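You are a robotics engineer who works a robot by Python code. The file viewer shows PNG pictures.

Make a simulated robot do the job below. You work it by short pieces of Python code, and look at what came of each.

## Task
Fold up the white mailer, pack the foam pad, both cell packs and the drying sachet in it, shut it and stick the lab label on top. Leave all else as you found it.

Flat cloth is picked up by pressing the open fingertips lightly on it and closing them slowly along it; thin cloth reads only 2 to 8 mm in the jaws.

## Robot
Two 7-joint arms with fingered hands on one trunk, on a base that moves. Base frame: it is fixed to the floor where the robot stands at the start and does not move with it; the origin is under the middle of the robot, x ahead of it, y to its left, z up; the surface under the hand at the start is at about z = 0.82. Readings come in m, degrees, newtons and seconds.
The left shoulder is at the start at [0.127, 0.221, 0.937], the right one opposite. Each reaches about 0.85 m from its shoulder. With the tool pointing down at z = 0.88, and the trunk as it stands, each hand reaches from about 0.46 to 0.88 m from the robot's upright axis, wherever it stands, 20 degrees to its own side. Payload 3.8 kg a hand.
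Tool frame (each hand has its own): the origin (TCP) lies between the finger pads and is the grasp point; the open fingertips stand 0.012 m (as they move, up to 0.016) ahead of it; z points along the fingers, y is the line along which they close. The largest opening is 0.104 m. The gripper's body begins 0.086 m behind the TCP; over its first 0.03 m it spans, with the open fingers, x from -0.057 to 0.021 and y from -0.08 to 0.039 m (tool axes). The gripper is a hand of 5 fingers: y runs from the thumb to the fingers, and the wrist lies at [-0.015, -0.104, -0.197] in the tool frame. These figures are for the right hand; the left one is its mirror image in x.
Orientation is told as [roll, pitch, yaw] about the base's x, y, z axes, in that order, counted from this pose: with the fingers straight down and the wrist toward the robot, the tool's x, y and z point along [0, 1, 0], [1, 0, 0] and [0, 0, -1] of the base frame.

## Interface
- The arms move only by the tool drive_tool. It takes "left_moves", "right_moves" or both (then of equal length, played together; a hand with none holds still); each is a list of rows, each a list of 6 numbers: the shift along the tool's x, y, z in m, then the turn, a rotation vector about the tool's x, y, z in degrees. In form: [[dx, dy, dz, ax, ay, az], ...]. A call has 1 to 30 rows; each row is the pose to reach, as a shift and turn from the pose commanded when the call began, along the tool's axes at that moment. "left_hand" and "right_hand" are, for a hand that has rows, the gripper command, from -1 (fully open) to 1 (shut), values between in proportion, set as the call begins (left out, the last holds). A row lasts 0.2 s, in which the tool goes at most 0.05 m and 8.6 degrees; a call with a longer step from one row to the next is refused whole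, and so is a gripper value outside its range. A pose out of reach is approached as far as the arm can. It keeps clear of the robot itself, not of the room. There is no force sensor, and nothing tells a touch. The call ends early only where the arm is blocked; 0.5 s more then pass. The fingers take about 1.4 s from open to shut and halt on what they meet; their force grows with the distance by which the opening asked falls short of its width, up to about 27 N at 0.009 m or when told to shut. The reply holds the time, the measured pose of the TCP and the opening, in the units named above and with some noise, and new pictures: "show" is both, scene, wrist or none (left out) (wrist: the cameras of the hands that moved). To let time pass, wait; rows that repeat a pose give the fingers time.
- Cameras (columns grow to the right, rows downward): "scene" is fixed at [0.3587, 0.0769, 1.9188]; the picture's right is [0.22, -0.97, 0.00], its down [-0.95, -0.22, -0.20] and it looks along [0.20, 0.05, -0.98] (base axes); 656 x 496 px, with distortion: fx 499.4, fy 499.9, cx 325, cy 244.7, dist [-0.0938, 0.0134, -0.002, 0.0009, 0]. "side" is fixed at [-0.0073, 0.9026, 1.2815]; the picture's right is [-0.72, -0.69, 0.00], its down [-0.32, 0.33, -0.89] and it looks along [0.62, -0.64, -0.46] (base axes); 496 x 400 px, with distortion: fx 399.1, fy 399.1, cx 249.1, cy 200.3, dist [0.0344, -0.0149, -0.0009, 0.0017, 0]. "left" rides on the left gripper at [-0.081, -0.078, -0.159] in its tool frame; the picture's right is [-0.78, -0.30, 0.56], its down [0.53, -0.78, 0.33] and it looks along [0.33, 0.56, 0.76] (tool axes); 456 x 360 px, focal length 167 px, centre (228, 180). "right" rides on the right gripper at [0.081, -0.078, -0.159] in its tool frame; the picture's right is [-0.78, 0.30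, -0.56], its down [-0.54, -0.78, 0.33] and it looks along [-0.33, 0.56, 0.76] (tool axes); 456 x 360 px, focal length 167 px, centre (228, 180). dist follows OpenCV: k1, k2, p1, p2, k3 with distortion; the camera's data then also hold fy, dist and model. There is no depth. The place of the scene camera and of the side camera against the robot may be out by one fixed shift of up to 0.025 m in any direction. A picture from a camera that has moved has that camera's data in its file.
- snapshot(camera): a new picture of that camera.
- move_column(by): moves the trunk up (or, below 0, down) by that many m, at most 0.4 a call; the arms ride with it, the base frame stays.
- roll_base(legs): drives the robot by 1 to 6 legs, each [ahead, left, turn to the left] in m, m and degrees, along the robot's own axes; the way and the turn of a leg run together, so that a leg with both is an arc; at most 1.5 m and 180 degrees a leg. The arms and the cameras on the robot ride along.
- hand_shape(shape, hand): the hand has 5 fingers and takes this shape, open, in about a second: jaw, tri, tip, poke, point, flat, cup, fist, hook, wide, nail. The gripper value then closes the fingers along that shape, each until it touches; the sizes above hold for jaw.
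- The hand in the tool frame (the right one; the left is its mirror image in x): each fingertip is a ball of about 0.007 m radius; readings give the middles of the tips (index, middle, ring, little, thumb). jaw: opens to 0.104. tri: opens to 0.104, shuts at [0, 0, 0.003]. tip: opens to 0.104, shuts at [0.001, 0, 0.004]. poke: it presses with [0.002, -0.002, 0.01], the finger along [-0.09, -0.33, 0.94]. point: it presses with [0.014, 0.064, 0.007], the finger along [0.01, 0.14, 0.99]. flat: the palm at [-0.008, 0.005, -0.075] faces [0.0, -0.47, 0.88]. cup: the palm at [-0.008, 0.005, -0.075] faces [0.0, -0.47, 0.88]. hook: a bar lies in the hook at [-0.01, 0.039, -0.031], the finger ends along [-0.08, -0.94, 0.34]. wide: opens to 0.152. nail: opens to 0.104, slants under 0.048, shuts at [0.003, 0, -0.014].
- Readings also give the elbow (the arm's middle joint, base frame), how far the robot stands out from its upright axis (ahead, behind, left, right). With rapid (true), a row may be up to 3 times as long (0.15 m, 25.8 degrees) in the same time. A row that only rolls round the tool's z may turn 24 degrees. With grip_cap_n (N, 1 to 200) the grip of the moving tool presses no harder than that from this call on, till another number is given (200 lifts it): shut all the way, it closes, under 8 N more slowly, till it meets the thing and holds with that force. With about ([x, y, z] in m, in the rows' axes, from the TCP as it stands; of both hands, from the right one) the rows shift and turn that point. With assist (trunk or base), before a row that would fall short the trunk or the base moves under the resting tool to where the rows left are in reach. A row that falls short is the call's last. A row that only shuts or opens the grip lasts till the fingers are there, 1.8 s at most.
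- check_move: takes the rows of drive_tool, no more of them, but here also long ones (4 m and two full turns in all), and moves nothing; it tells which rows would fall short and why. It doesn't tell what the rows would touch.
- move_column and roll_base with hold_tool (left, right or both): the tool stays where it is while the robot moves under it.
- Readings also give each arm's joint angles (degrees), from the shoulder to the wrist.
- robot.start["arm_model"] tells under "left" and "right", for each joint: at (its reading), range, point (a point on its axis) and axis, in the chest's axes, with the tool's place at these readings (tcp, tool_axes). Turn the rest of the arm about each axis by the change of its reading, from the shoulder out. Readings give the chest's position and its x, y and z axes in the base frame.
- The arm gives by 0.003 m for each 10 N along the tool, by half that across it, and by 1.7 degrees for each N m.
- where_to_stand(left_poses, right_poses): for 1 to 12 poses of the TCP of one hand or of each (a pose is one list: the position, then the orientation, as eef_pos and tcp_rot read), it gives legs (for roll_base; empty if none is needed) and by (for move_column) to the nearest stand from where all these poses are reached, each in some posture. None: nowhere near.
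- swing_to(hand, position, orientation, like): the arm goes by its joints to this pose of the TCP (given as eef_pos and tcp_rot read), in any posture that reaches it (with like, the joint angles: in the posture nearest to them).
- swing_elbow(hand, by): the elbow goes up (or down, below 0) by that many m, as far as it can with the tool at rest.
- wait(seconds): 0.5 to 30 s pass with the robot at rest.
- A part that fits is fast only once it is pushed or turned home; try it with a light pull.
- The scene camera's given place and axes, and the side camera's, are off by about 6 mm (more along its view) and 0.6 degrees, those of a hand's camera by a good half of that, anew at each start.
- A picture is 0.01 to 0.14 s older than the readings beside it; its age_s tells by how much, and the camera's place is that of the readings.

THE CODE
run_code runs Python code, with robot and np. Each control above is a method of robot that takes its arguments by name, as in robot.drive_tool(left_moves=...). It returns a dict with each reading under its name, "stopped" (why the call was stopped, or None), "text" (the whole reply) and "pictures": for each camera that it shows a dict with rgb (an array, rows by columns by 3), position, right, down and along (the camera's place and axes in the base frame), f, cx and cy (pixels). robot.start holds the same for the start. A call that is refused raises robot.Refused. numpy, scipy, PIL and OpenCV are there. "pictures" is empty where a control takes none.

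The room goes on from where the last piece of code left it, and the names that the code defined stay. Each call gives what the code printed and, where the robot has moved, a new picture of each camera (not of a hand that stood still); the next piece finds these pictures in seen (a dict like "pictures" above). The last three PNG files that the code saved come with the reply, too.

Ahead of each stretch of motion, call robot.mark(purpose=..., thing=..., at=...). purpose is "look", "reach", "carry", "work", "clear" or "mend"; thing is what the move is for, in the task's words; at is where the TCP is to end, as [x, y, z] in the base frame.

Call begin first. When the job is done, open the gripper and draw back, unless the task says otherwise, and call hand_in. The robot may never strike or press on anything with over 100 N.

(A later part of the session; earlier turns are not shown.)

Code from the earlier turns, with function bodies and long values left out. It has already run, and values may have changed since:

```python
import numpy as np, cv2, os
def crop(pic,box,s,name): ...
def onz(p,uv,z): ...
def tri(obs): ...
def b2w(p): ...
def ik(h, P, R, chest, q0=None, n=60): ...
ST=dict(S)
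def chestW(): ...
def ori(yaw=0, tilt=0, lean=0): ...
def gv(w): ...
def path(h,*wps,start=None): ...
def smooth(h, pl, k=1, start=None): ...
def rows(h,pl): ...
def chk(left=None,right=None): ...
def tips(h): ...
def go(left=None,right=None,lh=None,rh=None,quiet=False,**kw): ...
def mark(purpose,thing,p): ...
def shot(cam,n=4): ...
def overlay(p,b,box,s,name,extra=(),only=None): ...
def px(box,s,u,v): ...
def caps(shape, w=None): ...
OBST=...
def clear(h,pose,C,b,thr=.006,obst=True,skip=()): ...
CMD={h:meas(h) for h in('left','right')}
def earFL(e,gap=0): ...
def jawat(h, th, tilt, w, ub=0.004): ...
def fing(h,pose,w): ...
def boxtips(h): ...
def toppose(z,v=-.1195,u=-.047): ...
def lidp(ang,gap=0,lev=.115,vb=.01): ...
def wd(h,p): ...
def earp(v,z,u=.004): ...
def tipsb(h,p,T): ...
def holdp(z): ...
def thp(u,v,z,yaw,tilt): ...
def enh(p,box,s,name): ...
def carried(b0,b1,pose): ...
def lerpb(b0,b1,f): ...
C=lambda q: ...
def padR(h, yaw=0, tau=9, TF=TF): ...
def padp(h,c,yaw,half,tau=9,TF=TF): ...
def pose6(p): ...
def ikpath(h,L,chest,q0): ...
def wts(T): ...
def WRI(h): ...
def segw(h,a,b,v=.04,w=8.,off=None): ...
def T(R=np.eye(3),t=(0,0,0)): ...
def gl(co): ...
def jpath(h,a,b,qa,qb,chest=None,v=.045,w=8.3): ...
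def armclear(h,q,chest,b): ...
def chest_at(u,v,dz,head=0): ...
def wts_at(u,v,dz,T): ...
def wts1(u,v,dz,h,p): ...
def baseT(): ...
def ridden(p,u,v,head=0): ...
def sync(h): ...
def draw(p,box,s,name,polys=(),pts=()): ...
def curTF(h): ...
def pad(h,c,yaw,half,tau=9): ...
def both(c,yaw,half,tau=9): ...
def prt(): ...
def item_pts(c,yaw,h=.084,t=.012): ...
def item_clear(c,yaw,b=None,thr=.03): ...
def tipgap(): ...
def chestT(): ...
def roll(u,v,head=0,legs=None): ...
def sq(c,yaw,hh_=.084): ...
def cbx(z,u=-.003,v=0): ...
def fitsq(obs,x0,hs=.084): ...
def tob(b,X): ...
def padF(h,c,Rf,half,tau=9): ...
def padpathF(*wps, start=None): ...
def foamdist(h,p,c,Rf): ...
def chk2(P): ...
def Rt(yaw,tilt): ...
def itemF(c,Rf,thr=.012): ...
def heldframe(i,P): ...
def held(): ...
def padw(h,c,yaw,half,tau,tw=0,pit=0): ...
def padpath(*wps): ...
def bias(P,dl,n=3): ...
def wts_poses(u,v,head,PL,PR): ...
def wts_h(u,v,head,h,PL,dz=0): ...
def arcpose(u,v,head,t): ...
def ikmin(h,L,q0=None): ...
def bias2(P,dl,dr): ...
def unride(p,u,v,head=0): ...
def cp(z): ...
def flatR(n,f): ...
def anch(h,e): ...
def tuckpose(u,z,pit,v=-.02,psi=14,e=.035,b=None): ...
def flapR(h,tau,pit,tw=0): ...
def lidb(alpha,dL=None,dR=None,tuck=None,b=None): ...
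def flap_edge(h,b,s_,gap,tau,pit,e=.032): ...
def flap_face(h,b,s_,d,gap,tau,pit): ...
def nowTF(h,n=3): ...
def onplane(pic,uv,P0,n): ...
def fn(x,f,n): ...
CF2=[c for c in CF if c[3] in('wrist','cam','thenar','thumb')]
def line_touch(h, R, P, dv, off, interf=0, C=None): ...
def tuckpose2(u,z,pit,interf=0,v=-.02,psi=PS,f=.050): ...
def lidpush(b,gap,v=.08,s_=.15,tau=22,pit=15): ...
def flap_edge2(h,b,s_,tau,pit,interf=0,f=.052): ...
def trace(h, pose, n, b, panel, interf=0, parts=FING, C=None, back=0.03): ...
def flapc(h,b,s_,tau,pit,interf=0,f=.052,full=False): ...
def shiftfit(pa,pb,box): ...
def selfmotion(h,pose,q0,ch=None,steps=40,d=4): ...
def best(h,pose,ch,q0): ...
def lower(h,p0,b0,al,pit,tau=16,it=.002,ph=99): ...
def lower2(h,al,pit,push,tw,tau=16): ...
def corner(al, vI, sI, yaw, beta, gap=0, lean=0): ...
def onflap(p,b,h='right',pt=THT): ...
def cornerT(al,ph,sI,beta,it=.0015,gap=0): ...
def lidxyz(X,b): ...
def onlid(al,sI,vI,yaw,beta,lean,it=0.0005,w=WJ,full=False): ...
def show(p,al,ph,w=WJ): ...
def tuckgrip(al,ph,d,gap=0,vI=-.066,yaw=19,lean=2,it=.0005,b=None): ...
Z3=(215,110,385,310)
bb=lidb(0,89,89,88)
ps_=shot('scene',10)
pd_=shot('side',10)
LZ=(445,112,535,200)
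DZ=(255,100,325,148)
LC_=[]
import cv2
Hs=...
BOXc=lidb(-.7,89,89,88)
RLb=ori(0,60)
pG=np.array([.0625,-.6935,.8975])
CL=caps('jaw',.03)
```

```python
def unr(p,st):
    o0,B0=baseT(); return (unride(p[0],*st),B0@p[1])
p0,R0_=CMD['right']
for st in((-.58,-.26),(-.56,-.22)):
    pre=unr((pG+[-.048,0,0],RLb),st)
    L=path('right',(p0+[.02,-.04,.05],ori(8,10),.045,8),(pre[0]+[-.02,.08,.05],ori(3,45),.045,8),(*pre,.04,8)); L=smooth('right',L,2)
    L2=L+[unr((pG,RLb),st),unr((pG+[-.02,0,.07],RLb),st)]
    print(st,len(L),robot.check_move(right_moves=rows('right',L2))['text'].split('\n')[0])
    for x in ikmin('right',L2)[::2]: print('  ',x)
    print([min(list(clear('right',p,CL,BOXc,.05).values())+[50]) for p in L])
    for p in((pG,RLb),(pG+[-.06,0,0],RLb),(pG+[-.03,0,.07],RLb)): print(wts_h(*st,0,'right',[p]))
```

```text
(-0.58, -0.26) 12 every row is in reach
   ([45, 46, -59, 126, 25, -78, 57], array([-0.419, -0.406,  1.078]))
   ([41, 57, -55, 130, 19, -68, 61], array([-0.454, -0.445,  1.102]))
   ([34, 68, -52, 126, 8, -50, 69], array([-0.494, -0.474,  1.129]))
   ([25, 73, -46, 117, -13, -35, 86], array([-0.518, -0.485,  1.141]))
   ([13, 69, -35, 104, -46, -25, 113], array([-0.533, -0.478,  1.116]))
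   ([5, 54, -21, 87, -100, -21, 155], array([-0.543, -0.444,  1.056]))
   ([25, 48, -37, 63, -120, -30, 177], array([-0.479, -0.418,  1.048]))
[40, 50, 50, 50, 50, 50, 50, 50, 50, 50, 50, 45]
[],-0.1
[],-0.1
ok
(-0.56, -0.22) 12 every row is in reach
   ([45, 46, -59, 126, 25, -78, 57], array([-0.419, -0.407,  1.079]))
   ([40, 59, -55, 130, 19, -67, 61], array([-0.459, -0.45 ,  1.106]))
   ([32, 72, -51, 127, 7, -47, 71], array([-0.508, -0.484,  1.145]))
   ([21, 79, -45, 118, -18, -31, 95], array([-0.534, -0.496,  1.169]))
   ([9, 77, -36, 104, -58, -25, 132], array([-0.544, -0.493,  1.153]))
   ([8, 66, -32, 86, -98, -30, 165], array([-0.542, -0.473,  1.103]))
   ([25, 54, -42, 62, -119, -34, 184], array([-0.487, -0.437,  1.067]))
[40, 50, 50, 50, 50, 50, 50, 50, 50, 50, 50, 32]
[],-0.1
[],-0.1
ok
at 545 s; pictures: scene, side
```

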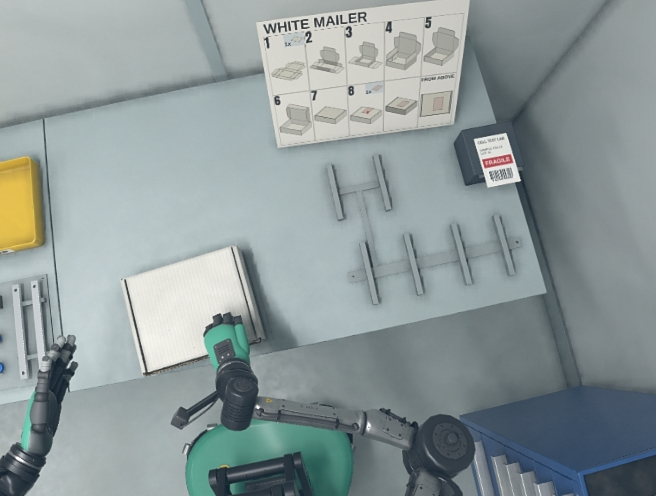

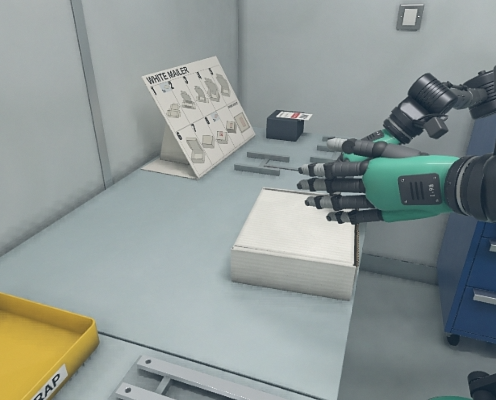

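```python
LSt=(-.575,-.26)
pre=unr((pG+[-.048,0,0],RLb),LSt)
qb=ik('right',pre[0],pre[1],chestW(),[20,40,-20,70,25,22,15],12); print(qb)
J1=jpath('right',CMD['right'],pre,ST['right_joint angles'],qb[0]); n=len(J1)
J2=[(p[0]+np.array([0,0,.035])*np.sin(np.pi*((i+1)/n)**.7),p[1]) for i,p in enumerate(J1)]
for p,x in zip(J2,ikmin('right',J2)): print(p[0].round(3),x,min(list(clear('right',p,CL,BOXc,.05).values())+[50]))
chk(right=J2+[unr((pG,RLb),LSt),unr((pG+[-.02,0,.07],RLb),LSt)])
for t in np.linspace(0,1,6):
    f=arcpose(*LSt,0,t); print(round(t,1),f(pre)[0].round(3),clear('right',f(pre),CL,BOXc,.04),clear('left',f(CMD['left']),CF2,BOXc,.05))
```

```text
(array([ 3.5528288 , 39.65668714, -6.28649123, 76.90447514, 30.76346342,
       21.21966213,  9.85343003]), np.float64(2.918853598356762e-16), np.float64(62.656687135683114), array([-0.54639356, -0.39632779,  1.0062025 ]))
[-0.158 -0.067  0.929] ([44, 47, -59, 124, 30, -72, 53], array([-0.423, -0.407,  1.076])) 26
[-0.147 -0.078  0.932] ([41, 51, -56, 124, 30, -63, 53], array([-0.439, -0.424,  1.082])) 27
[-0.135 -0.092  0.933] ([38, 55, -54, 123, 30, -54, 53], array([-0.456, -0.438,  1.09 ])) 27
[-0.122 -0.109  0.933] ([35, 59, -52, 122, 28, -45, 55], array([-0.471, -0.45 ,  1.097])) 22
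[-0.107 -0.131  0.932] ([31, 62, -50, 120, 24, -36, 58], array([-0.486, -0.459,  1.102])) 23
[-0.092 -0.156  0.93 ] ([26, 63, -46, 117, 17, -28, 62], array([-0.5  , -0.464,  1.103])) 39
[-0.077 -0.185  0.928] ([19, 63, -40, 114, 7, -21, 68], array([-0.514, -0.465,  1.096])) 50
[-0.062 -0.217  0.924] ([11, 60, -31, 110, -4, -15, 74], array([-0.531, -0.459,  1.08 ])) 50
[-0.048 -0.253  0.92 ] ([4, 54, -21, 105, -13, -9, 75], array([-0.548, -0.443,  1.054])) 50
[-0.036 -0.292  0.915] ([0, 46, -11, 99, -20, -2, 73], array([-0.561, -0.419,  1.025])) 50
[-0.026 -0.334  0.909] ([-1, 37, -3, 93, -26, 5, 69], array([-0.566, -0.388,  0.998])) 50
[-0.018 -0.377  0.903] ([1, 29, 5, 85, -30, 13, 62], array([-0.559, -0.356,  0.978])) 39
[-0.012 -0.422  0.898] ([5, 22, 13, 77, -32, 21, 54], array([-0.541, -0.33 ,  0.966])) 46
right every row is in reach
right fingertips at the last pose, as now bent (base frame): [[0.645, 0.021, 0.994], [0.652, 0.005, 0.994], [0.656, -0.011, 0.997], [0.654, -0.028, 1.005], [0.616, 0.001, 0.937]]
0.0 [-0.012 -0.422  0.898] {} {}
0.2 [-0.007 -0.476  0.898] {'thumb/railA': 33} {}
0.4 [-0.002 -0.53   0.898] {} {}
0.6 [ 0.004 -0.585  0.898] {'thumb/railB': 32} {}
0.8 [ 0.009 -0.639  0.898] {} {}
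1.0 [ 0.014 -0.693  0.898] {'thumb/railB2': 33} {}
at 545 s; pictures: scene, side
```

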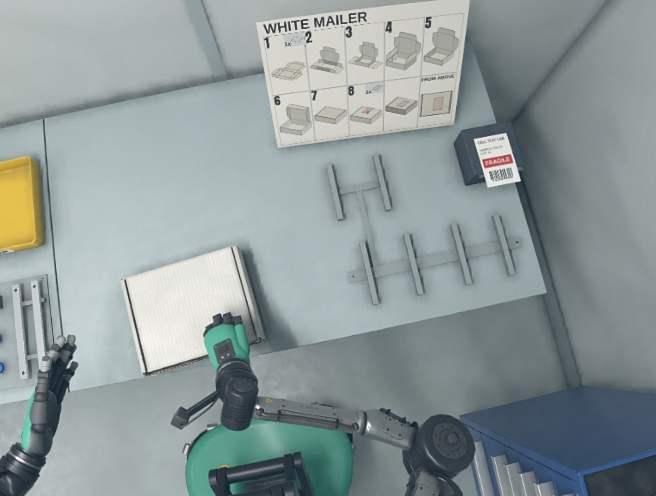

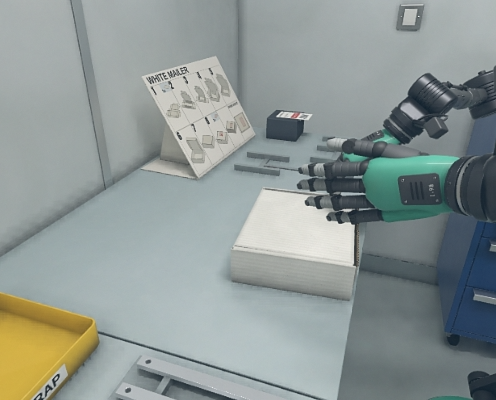

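```python
LSt=(-.49,-.17)
def cab(e): return round(float(np.linalg.norm([max(e[0]+.535,0),max(e[1]+.63,0),max(e[2]-.96,0)])),3)
pre=unr((pG+[-.048,0,0],RLb),LSt); sh=pG+[-.048,0,0]-pre[0]
for q0 in([20,45,-20,70,25,25,15],[10,45,-5,70,0,30,40]):
    qb=ik('right',pre[0],pre[1],chestW(),q0,12); print(qb[0].round(),(qb[3]+sh).round(3),cab(qb[3]+sh))
J1=jpath('right',CMD['right'],pre,ST['right_joint angles'],qb[0]); n=len(J1)
J2=[(p[0]+np.array([0,0,.04])*np.sin(np.pi*((i+1)/n)**.7),p[1]) for i,p in enumerate(J1)]
for p,x in zip(J2,ikmin('right',J2)): print(p[0].round(3),x,cab(x[1]),min(list(clear('right',p,CL,BOXc,.05).values())+[50]))
print(cab(x[1]+sh))
chk(right=J2+[unr((pG,RLb),LSt),unr((pG+[-.02,0,.07],RLb),LSt)])
for t in np.linspace(0,1,6):
    f=arcpose(*LSt,0,t); print(round(t,1),f(pre)[0].round(3),clear('right',f(pre),CL,BOXc,.04),clear('left',f(CMD['left']),CF2,BOXc,.05))
```

```text
[-14.  53.   0.  78.  37.  33.  18.] [-0.49  -0.628  1.057] 0.107
[-13.  42.  12.  78.   7.  29.  37.] [-0.496 -0.593  1.019] 0.08
[-0.157 -0.073  0.936] ([42, 48, -57, 126, 28, -71, 57], array([-0.43 , -0.414,  1.078])) 0.268 32
[-0.147 -0.093  0.944] ([38, 55, -54, 127, 27, -62, 60], array([-0.454, -0.437,  1.089])) 0.246 38
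[-0.137 -0.119  0.949] ([34, 61, -51, 128, 23, -52, 64], array([-0.479, -0.457,  1.103])) 0.231 39
[-0.126 -0.149  0.953] ([28, 67, -47, 128, 17, -43, 71], array([-0.502, -0.473,  1.119])) 0.226 48
[-0.116 -0.183  0.954] ([21, 72, -42, 126, 7, -34, 82], array([-0.523, -0.484,  1.134])) 0.227 50
[-0.107 -0.221  0.953] ([11, 75, -35, 124, -8, -28, 96], array([-0.541, -0.49 ,  1.146])) 0.233 50
[-0.1   -0.261  0.951] ([-2, 76, -24, 120, -27, -24, 114], array([-0.557, -0.493,  1.149])) 0.233 50
[-0.095 -0.303  0.946] ([-15, 73, -12, 116, -47, -21, 129], array([-0.577, -0.49 ,  1.139])) 0.227 50
[-0.092 -0.346  0.939] ([-22, 64, -1, 110, -67, -15, 140], array([-0.604, -0.474,  1.103])) 0.212 50
[-0.091 -0.389  0.931] ([-22, 53, 5, 104, -107, -10, 170], array([-0.624, -0.448,  1.065])) 0.21 50
[-0.092 -0.432  0.921] ([-22, 62, -1, 96, -110, -24, 178], array([-0.609, -0.469,  1.094])) 0.209 50
[-0.094 -0.472  0.91 ] ([-18, 63, -7, 88, -117, -33, 184], array([-0.598, -0.472,  1.097])) 0.209 45
[-0.097 -0.511  0.898] ([-12, 63, -13, 78, -123, -40, 188], array([-0.587, -0.469,  1.091])) 0.208 48
0.144
right every row is in reach
right fingertips at the last pose, as now bent (base frame): [[0.606, -0.097, 0.994], [0.613, -0.112, 0.994], [0.617, -0.129, 0.997], [0.614, -0.145, 1.005], [0.577, -0.116, 0.937]]
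0.0 [-0.097 -0.511  0.898] {} {}
0.2 [-0.075 -0.548  0.898] {'thumb/railB': 38} {}
0.4 [-0.053 -0.584  0.898] {'thumb/railB': 32} {}
0.6 [-0.03  -0.621  0.898] {} {}
0.8 [-0.008 -0.657  0.898] {'thumb/railB2': 36} {}
1.0 [ 0.014 -0.693  0.898] {'thumb/railB2': 33} {}
at 545 s; pictures: scene, side
```

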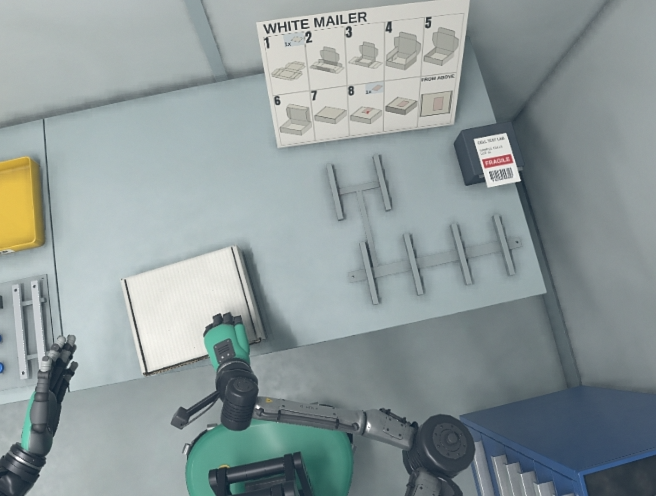

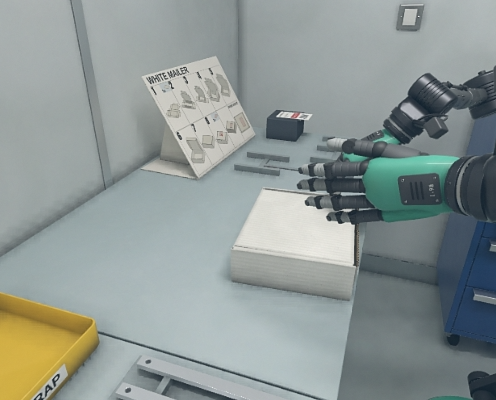

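```python
LSt=(-.53,-.18)
pre=unr((pG+[-.048,0,0],RLb),LSt); sh=pG+[-.048,0,0]-pre[0]; print(pre[0])
Pm=(np.array([-.06,-.45,.905]),ori(-6,60))
qb=ik('right',Pm[0],Pm[1],chestW(),[0,40,-5,80,25,22,15],12); print(qb[0].round())
J1=jpath('right',CMD['right'],Pm,ST['right_joint angles'],qb[0]); n=len(J1)
J2=[(p[0]+np.array([.012,0,.04])*np.sin(np.pi*((i+1)/n)**.7),p[1]) for i,p in enumerate(J1)]
J3=J2+path('right',(*pre,.03,8),(*unr((pG,RLb),LSt),.03,8),start=Pm)
for p,x in zip(J3,ikmin('right',J3)): print(p[0].round(3),x,cab(x[1]+sh),min(list(clear('right',p,CL,BOXc,.05).values())+[50]))
chk(right=J3+[unr((pG+[-.02,0,.07],RLb),LSt)])
```

```text
[-0.05740325 -0.50147414  0.8975    ]
[-8. 34.  8. 87. 28. 17.  8.]
[-0.155 -0.064  0.933] ([44, 46, -58, 123, 30, -72, 53], array([-0.421, -0.406,  1.076])) 0.221 30
[-0.146 -0.072  0.939] ([42, 50, -56, 124, 31, -63, 53], array([-0.436, -0.422,  1.082])) 0.211 34
[-0.136 -0.084  0.943] ([39, 54, -54, 124, 31, -55, 54], array([-0.453, -0.436,  1.089])) 0.201 37
[-0.125 -0.1    0.946] ([35, 58, -52, 124, 29, -46, 55], array([-0.469, -0.449,  1.096])) 0.194 36
[-0.114 -0.119  0.947] ([31, 62, -49, 123, 25, -38, 59], array([-0.485, -0.459,  1.103])) 0.188 35
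[-0.103 -0.143  0.947] ([26, 64, -45, 121, 18, -30, 64], array([-0.501, -0.467,  1.107])) 0.181 41
[-0.093 -0.171  0.946] ([18, 65, -39, 119, 8, -24, 72], array([-0.519, -0.47 ,  1.105])) 0.17 50
[-0.082 -0.203  0.944] ([8, 64, -29, 117, -4, -19, 79], array([-0.538, -0.468,  1.094])) 0.151 50
[-0.074 -0.238  0.939] ([-1, 59, -19, 113, -14, -14, 83], array([-0.561, -0.458,  1.073])) 0.122 50
[-0.066 -0.276  0.934] ([-7, 52, -9, 109, -23, -9, 83], array([-0.582, -0.438,  1.045])) 0.089 50
[-0.061 -0.318  0.928] ([-10, 42, -1, 105, -30, -3, 81], array([-0.598, -0.409,  1.016])) 0.064 50
[-0.058 -0.361  0.92 ] ([-10, 33, 7, 100, -36, 4, 76], array([-0.604, -0.374,  0.99 ])) 0.071 50
[-0.058 -0.405  0.913] ([-7, 24, 15, 94, -40, 11, 70], array([-0.598, -0.338,  0.968])) 0.101 50
[-0.06  -0.45   0.905] ([-3, 17, 23, 87, -43, 19, 61], array([-0.581, -0.307,  0.955])) 0.134 41
[-0.059 -0.476  0.901] ([-1, 21, 24, 81, -41, 25, 63], array([-0.571, -0.329,  0.964])) 0.115 36
[-0.057 -0.501  0.898] ([2, 26, 24, 72, -40, 32, 64], array([-0.556, -0.35 ,  0.974])) 0.103 42
[-0.033 -0.502  0.898] ([7, 26, 22, 67, -40, 32, 63], array([-0.532, -0.351,  0.978])) 0.116 42
[-0.009 -0.502  0.898] ([13, 26, 20, 61, -41, 33, 62], array([-0.507, -0.351,  0.984])) 0.135 42
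right every row is in reach
right fingertips at the last pose, as now bent (base frame): [[0.638, -0.071, 0.994], [0.645, -0.086, 0.994], [0.649, -0.103, 0.997], [0.647, -0.119, 1.005], [0.609, -0.091, 0.937]]
at 545 s; pictures: scene, side
```

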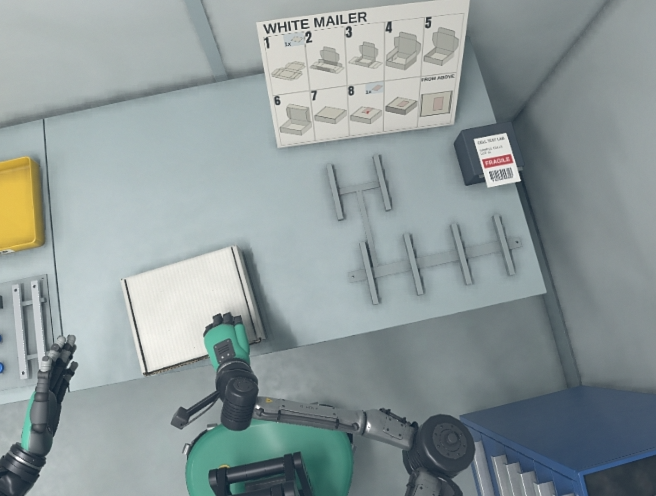

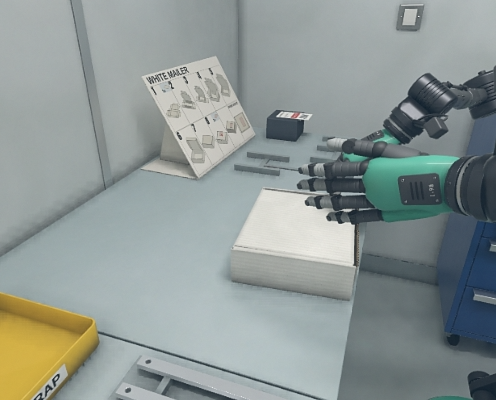

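```python
L=smooth('right',J3[:-2],1)
mark('reach','lab label',pG)
go(right=L,rh=gv(.034)); e=b2w(ST['right_elbow']); print(e.round(3),(e+sh).round(3),cab(e+sh))
pd_=shot('side',4); overlay(pd_,bb,Z3,5.5,'a.png',only=('lid',))
for t in np.linspace(0,1,6):
    f=arcpose(*LSt,0,t); print(round(t,1),f(CMD['right'])[0].round(3),clear('right',f(CMD['right']),CL,BOXc,.04),clear('left',f(CMD['left']),CF2,BOXc,.05))
```

```text
t 548.4
right at [-0.0553 -0.5035  0.897 ] off mm [ 2.1 -2.1 -0.5] deg [0.2 0.1 0.1] w 0.0352 q [1.2, 27.2, 22.5, 72.2, -36.4, 31.6, 62.4] elb [-0.56 -0.36  0.98]
   tips tool [0.0063, 0.0236, 0.0038] [0.001, -0.0253, 0.0024] W [[-0.0402, -0.4973, 0.9155], [-0.0659, -0.5025, 0.8739]]
[-0.561 -0.356  0.983] [-0.489 -0.548  0.983] 0.097
0.0 [-0.057 -0.501  0.898] {} {}
0.2 [-0.043 -0.54   0.898] {} {}
0.4 [-0.029 -0.578  0.898] {'thumb/railB': 32} {}
0.6 [-0.014 -0.617  0.898] {} {}
0.8 [ 0.    -0.655  0.898] {'thumb/railB2': 37} {}
1.0 [ 0.015 -0.693  0.898] {'thumb/railB2': 33} {}
at 548 s; pictures: scene, right, side, a.png
```

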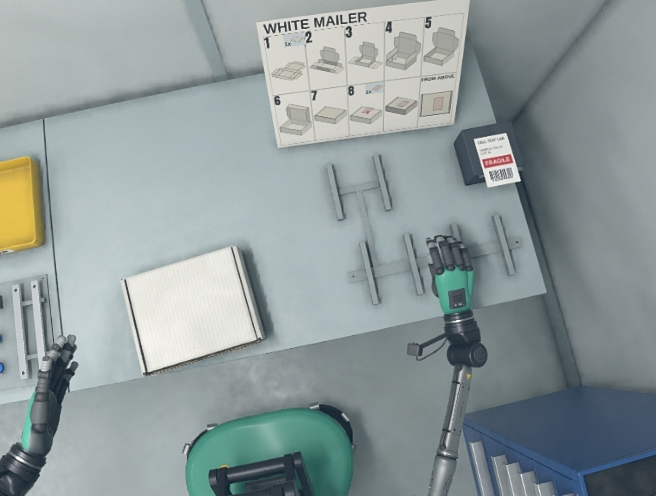

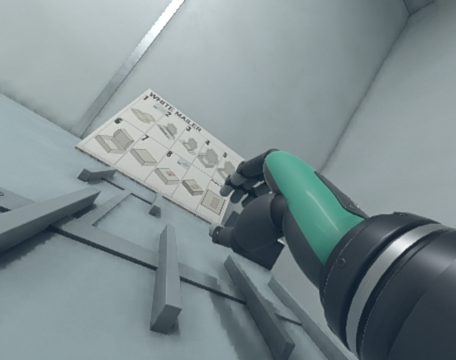

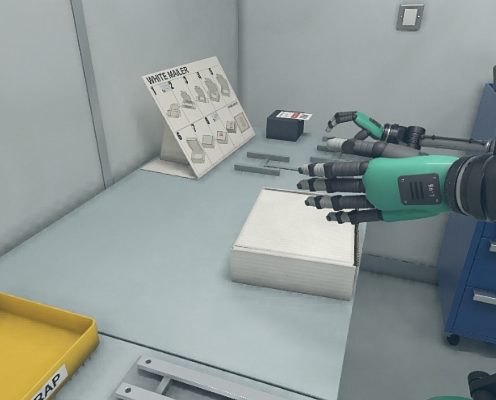

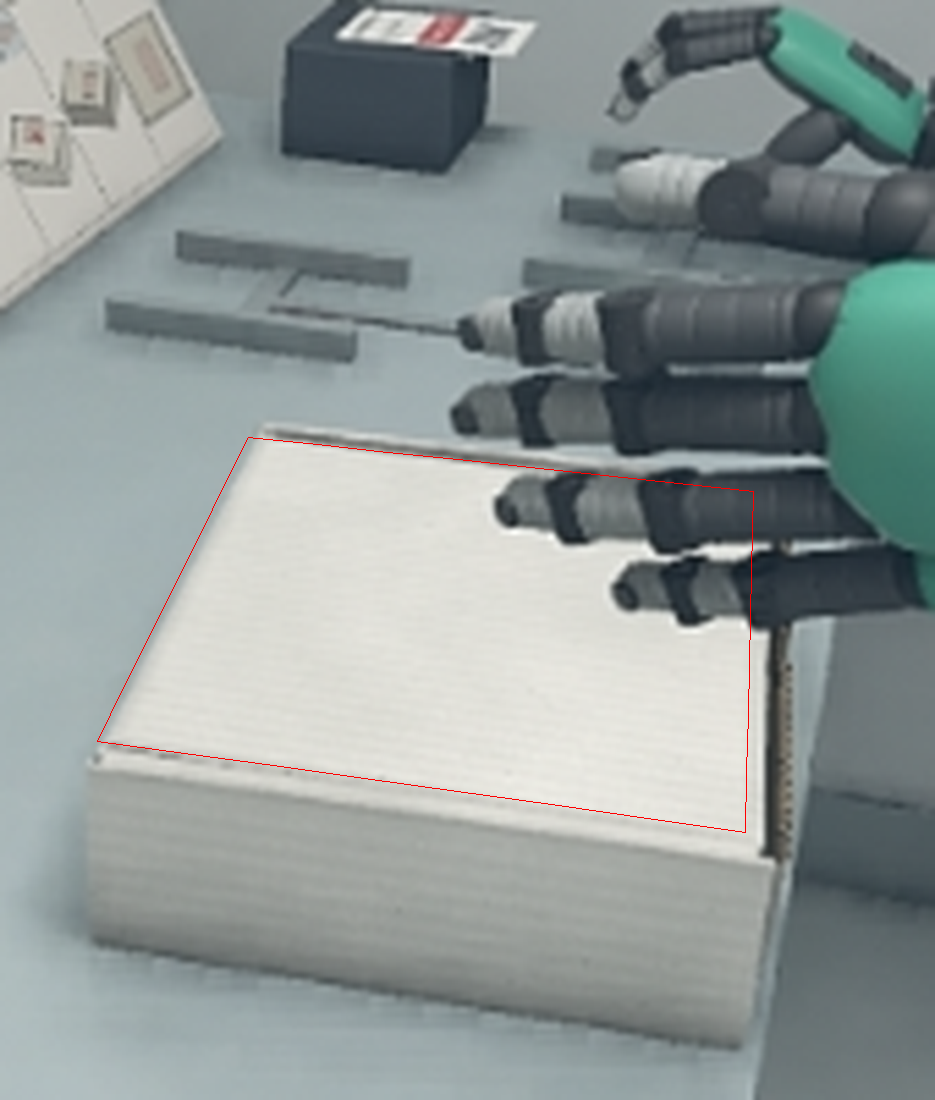

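```python
print(onz(ps_,np.array([461,414.]),.96))
roll(-.527,-.176,0)
for h in('left','right'): CMD[h]=sync(h)
pr_=shot('right',6); ps_=shot('scene',4); pd_=shot('side',4)
LAB=np.array([[.166,-.6557,.896],[.166,-.7326,.896],[.0513,-.732,.896],[.0513,-.655,.896]])
draw(pr_,(150,130,330,290),6,'a.png',polys=[LAB]); draw(pd_,(255,95,375,160),9,'b.png',pts=list(tips('right'))); draw(ps_,(440,112,560,260),7,'c.png',pts=list(tips('right')))
print(cab(b2w(ST['right_elbow'])))
```

```text
[[-0.3792725  -0.46567436  0.96      ]]
stopped None stand [-0.5248 -0.1822  0.    ] -0.14 t 550.5
left at [-0.115  -0.0486  1.0828] off mm [-3.5 -0.7 -1.5] deg [-0.2  0.1  0.1] w 0.0959 q [-22.8, 56.1, 10.6, 140.5, -119.3, 28.0, -87.4] elb [-0.54  0.29  1.08]
   tips tool [-0.0118, 0.0963, -0.0233] [-0.0415, 0.057, -0.0466] W [[-0.0285, -0.0001, 1.0715], [-0.0615, 0.0089, 1.1139]]
right at [ 0.0184 -0.6951  0.8959] off mm [-1.  -1.1 -1.6] deg [ 0.2 -0.   0. ] w 0.0352 q [1.3, 27.1, 22.5, 72.2, -36.4, 31.6, 62.3] elb [-0.48 -0.54  0.98]
   tips tool [0.0063, 0.0236, 0.0038] [0.001, -0.0253, 0.0024] W [[0.0335, -0.6889, 0.9145], [0.0079, -0.6939, 0.8728]]
left n 30 res 0.0011 dp [-4.4  1.6 -1.3] dR [-0.1  -0.22  0.23]
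right n 35 res 0.0012 dp [-1.   0.6  0.7] dR [ 0.04 -0.17 -0.01]
0.103
at 550 s; pictures: scene, right, left, side, a.png, b.png, c.png
```

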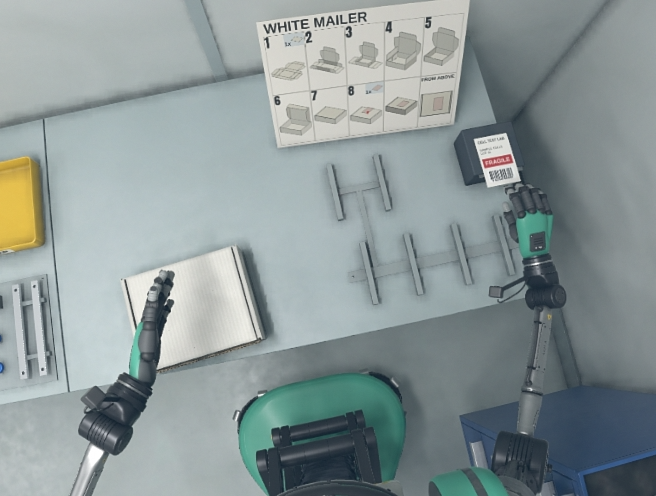

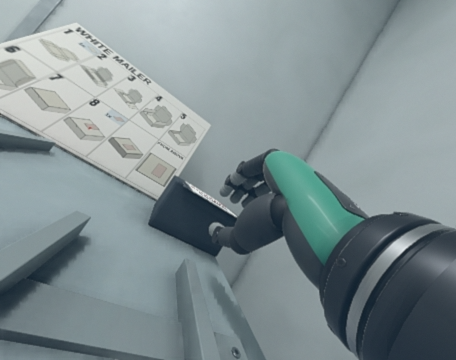

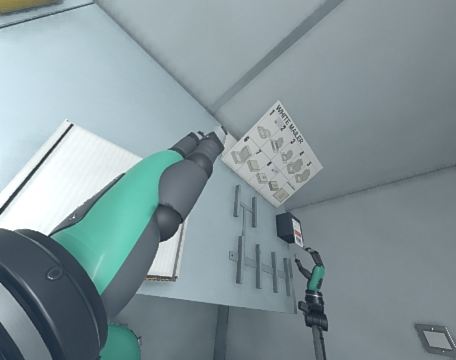

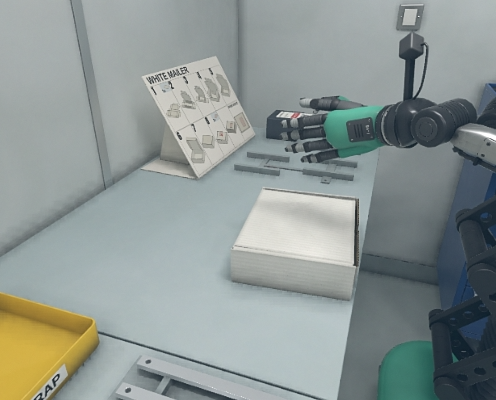

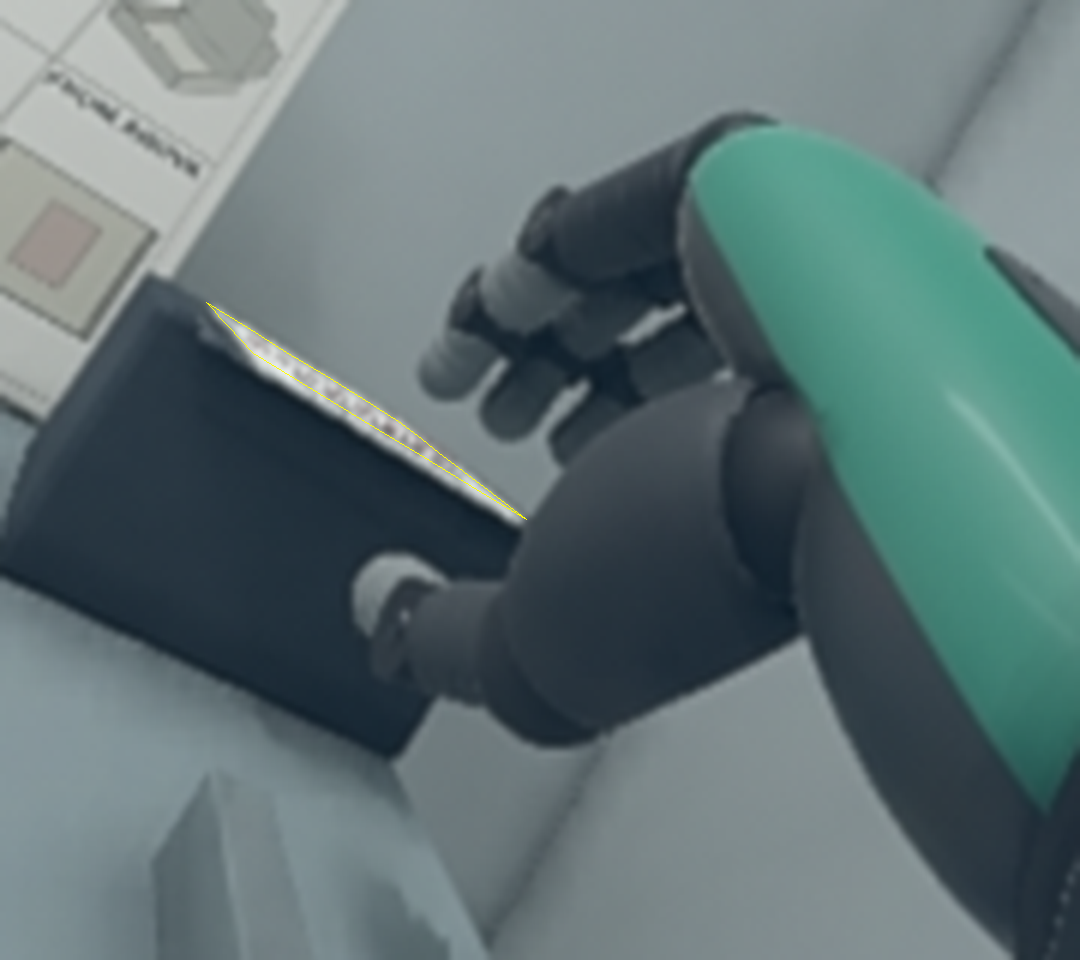

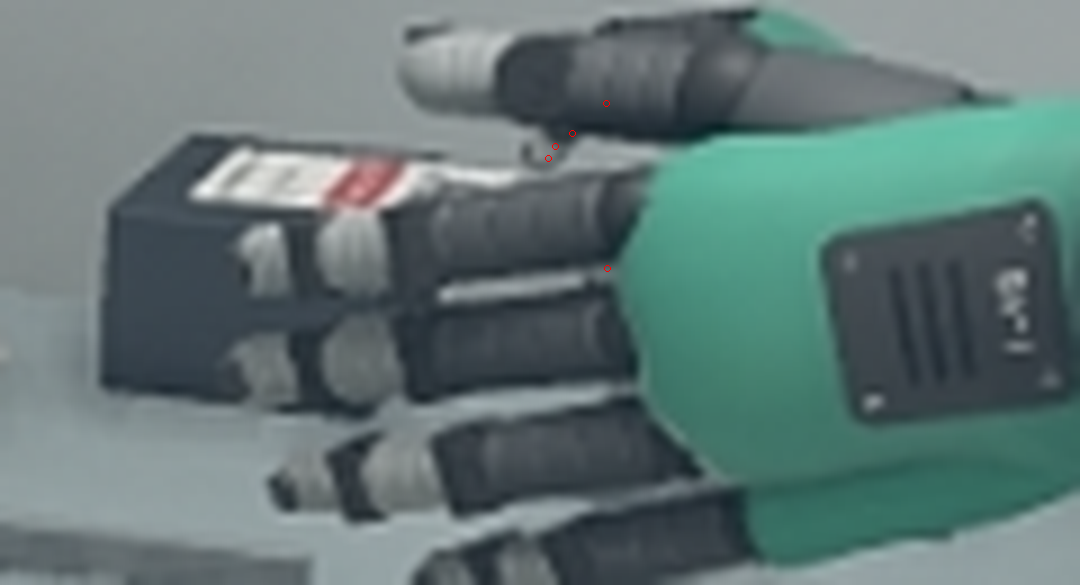

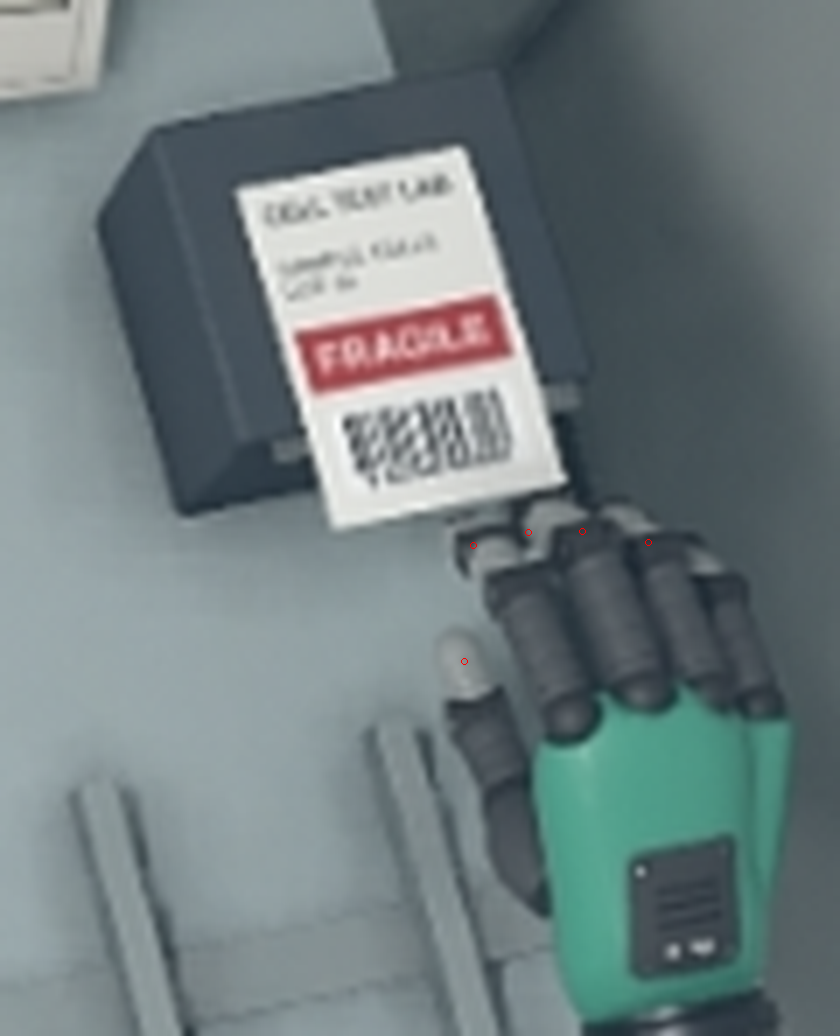

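```python
pG=np.array([.0635,-.6935,.8975])
L=path('right',(pG+[-.012,0,0],RLb,.02,8),(pG,RLb,.012,8)); chk(right=L)
go(right=L); print(tips('right').round(4))
pr_=shot('right',6); ps_=shot('scene',4)
draw(pr_,(150,130,330,290),6,'a.png',polys=[LAB]); draw(ps_,(440,112,560,260),7,'c.png',pts=list(tips('right')))
```

```text
right every row is in reach
right fingertips at the last pose, as now bent (base frame): [[0.798, -0.208, 0.916], [0.805, -0.224, 0.916], [0.809, -0.241, 0.918], [0.807, -0.257, 0.926], [0.777, -0.224, 0.874]]
t 551.4
right at [ 0.064  -0.6935  0.8966] off mm [ 0.5 -0.  -0.9] deg [ 0.2  0.1 -0. ] w 0.0352 q [11.8, 27.8, 18.3, 61.8, -37.0, 32.6, 60.0] elb [-0.44 -0.55  0.99]
   tips tool [0.0063, 0.0236, 0.0038] [0.001, -0.0253, 0.0024] W [[0.0791, -0.6873, 0.9151], [0.0534, -0.6925, 0.8735]]
[[ 0.0791 -0.6873  0.9151]
 [ 0.0797 -0.705   0.9153]
 [ 0.0763 -0.7211  0.9169]
 [ 0.0667 -0.7356  0.926 ]
 [ 0.0534 -0.6925  0.8735]]
at 551 s; pictures: scene, right, side, a.png, c.png
```

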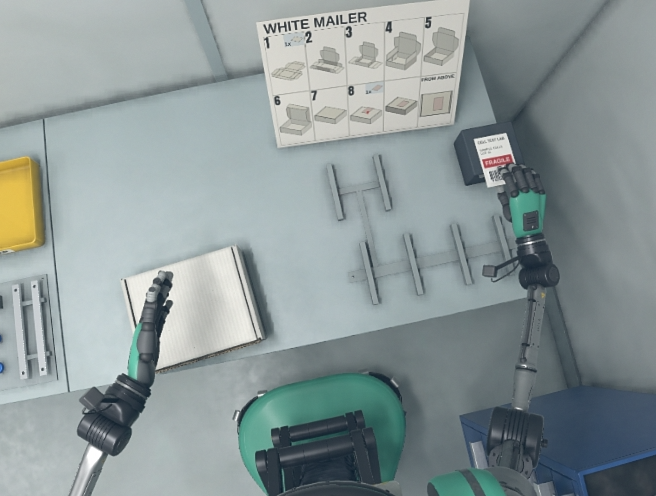

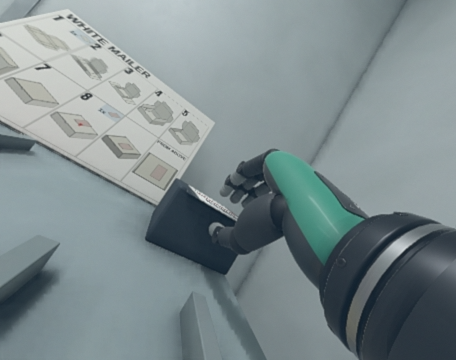

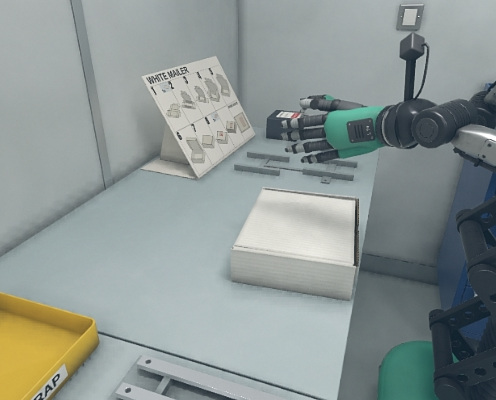

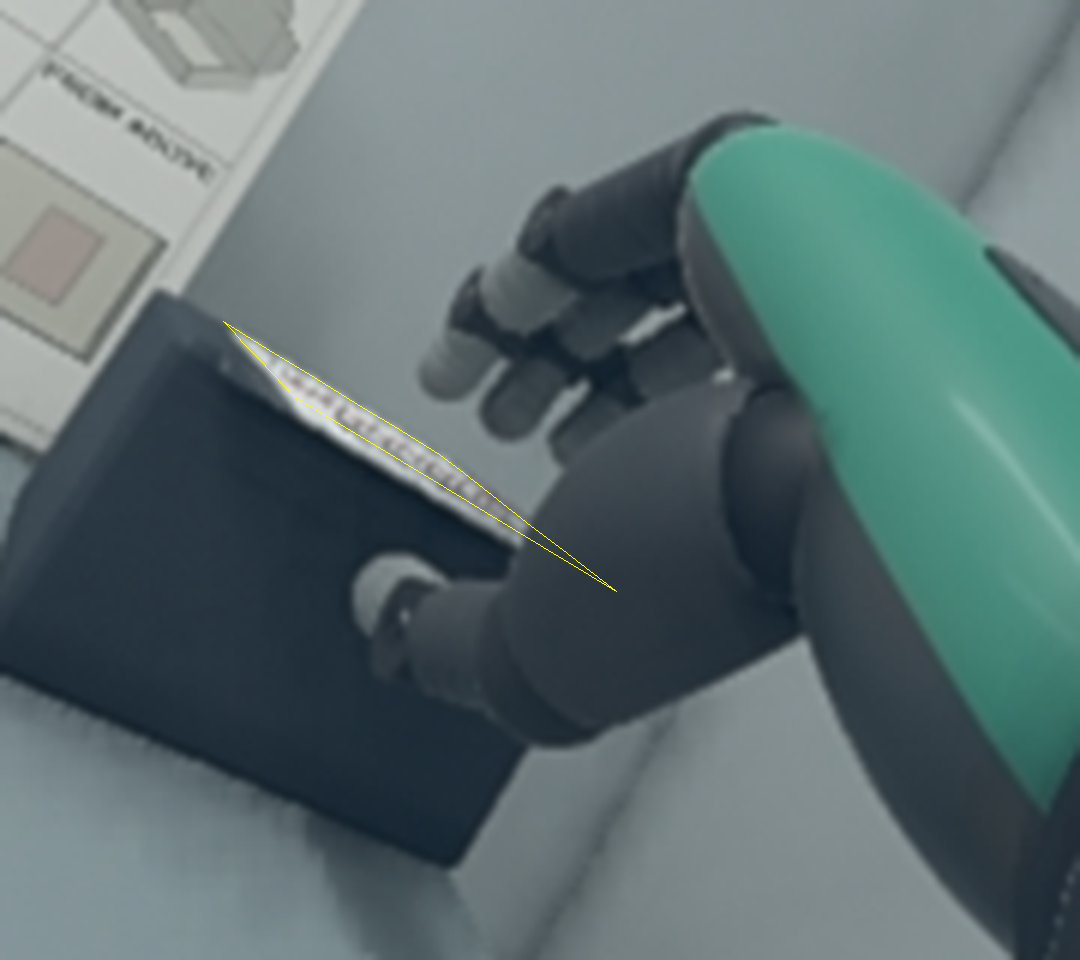

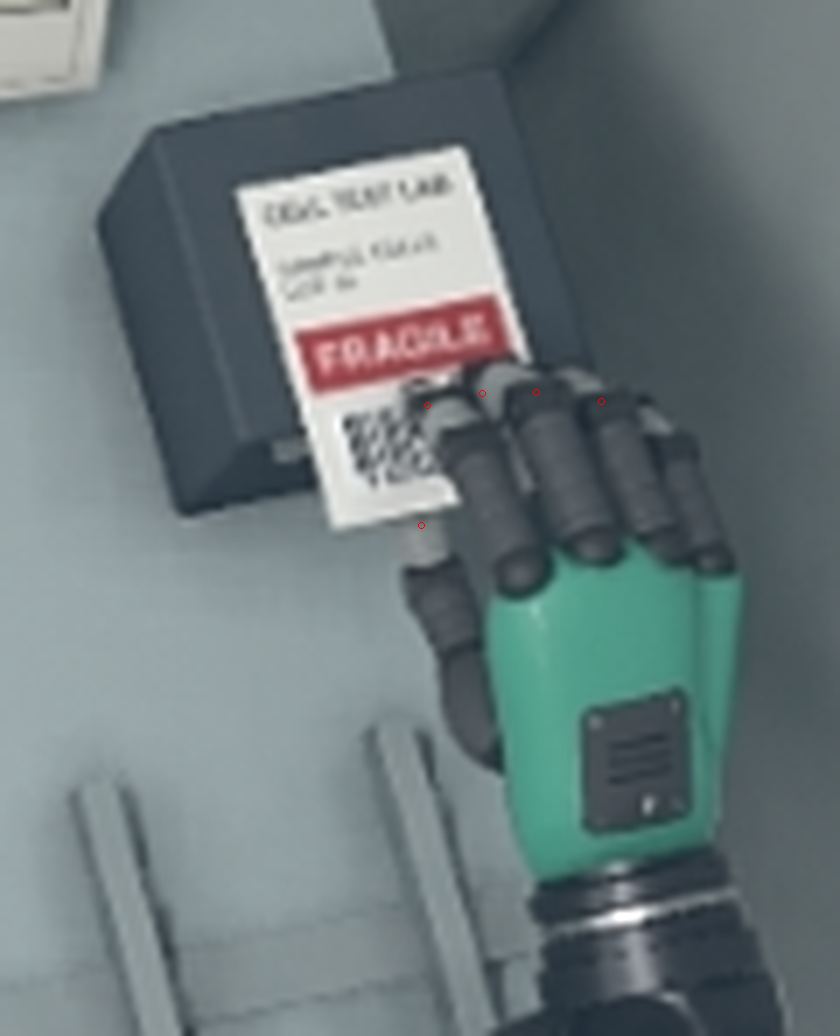

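```python
go(right=[CMD['right']],rh=1,grip_cap_n=15); print(tips('right').round(4),ST['right_fingertips'])
pr_=shot('right',4); ps_=shot('scene',4); pl_=shot('left',4)
draw(pr_,(150,130,330,290),6,'a.png',polys=[LAB]); draw(ps_,(440,112,560,260),7,'c.png',polys=[LAB])
```

```text
t 553.4
right at [ 0.0619 -0.694   0.8998] off mm [-1.6 -0.5  2.3] deg [ 0.  -0.4 -0.1] w 0.0017 q [11.7, 27.8, 18.4, 62.1, -36.9, 32.6, 59.9] elb [-0.44 -0.55  0.99]
   tips tool [0.0073, 0.0045, 0.0043] [0.0002, -0.0073, 0.0022] W [[0.0679, -0.6867, 0.9016], [0.0602, -0.6938, 0.8924]]
[[ 0.0679 -0.6867  0.9016]
 [ 0.0673 -0.7047  0.9038]
 [ 0.0636 -0.7222  0.9036]
 [ 0.0532 -0.7371  0.9087]
 [ 0.0602 -0.6938  0.8924]] [[0.0073, 0.0045, 0.0043], [-0.0107, 0.0062, 0.0027], [-0.0282, 0.0042, -0.0003], [-0.0431, 0.0035, -0.0119], [0.0002, -0.0073, 0.0022]]
at 553 s; pictures: scene, right, side, a.png, c.png
```

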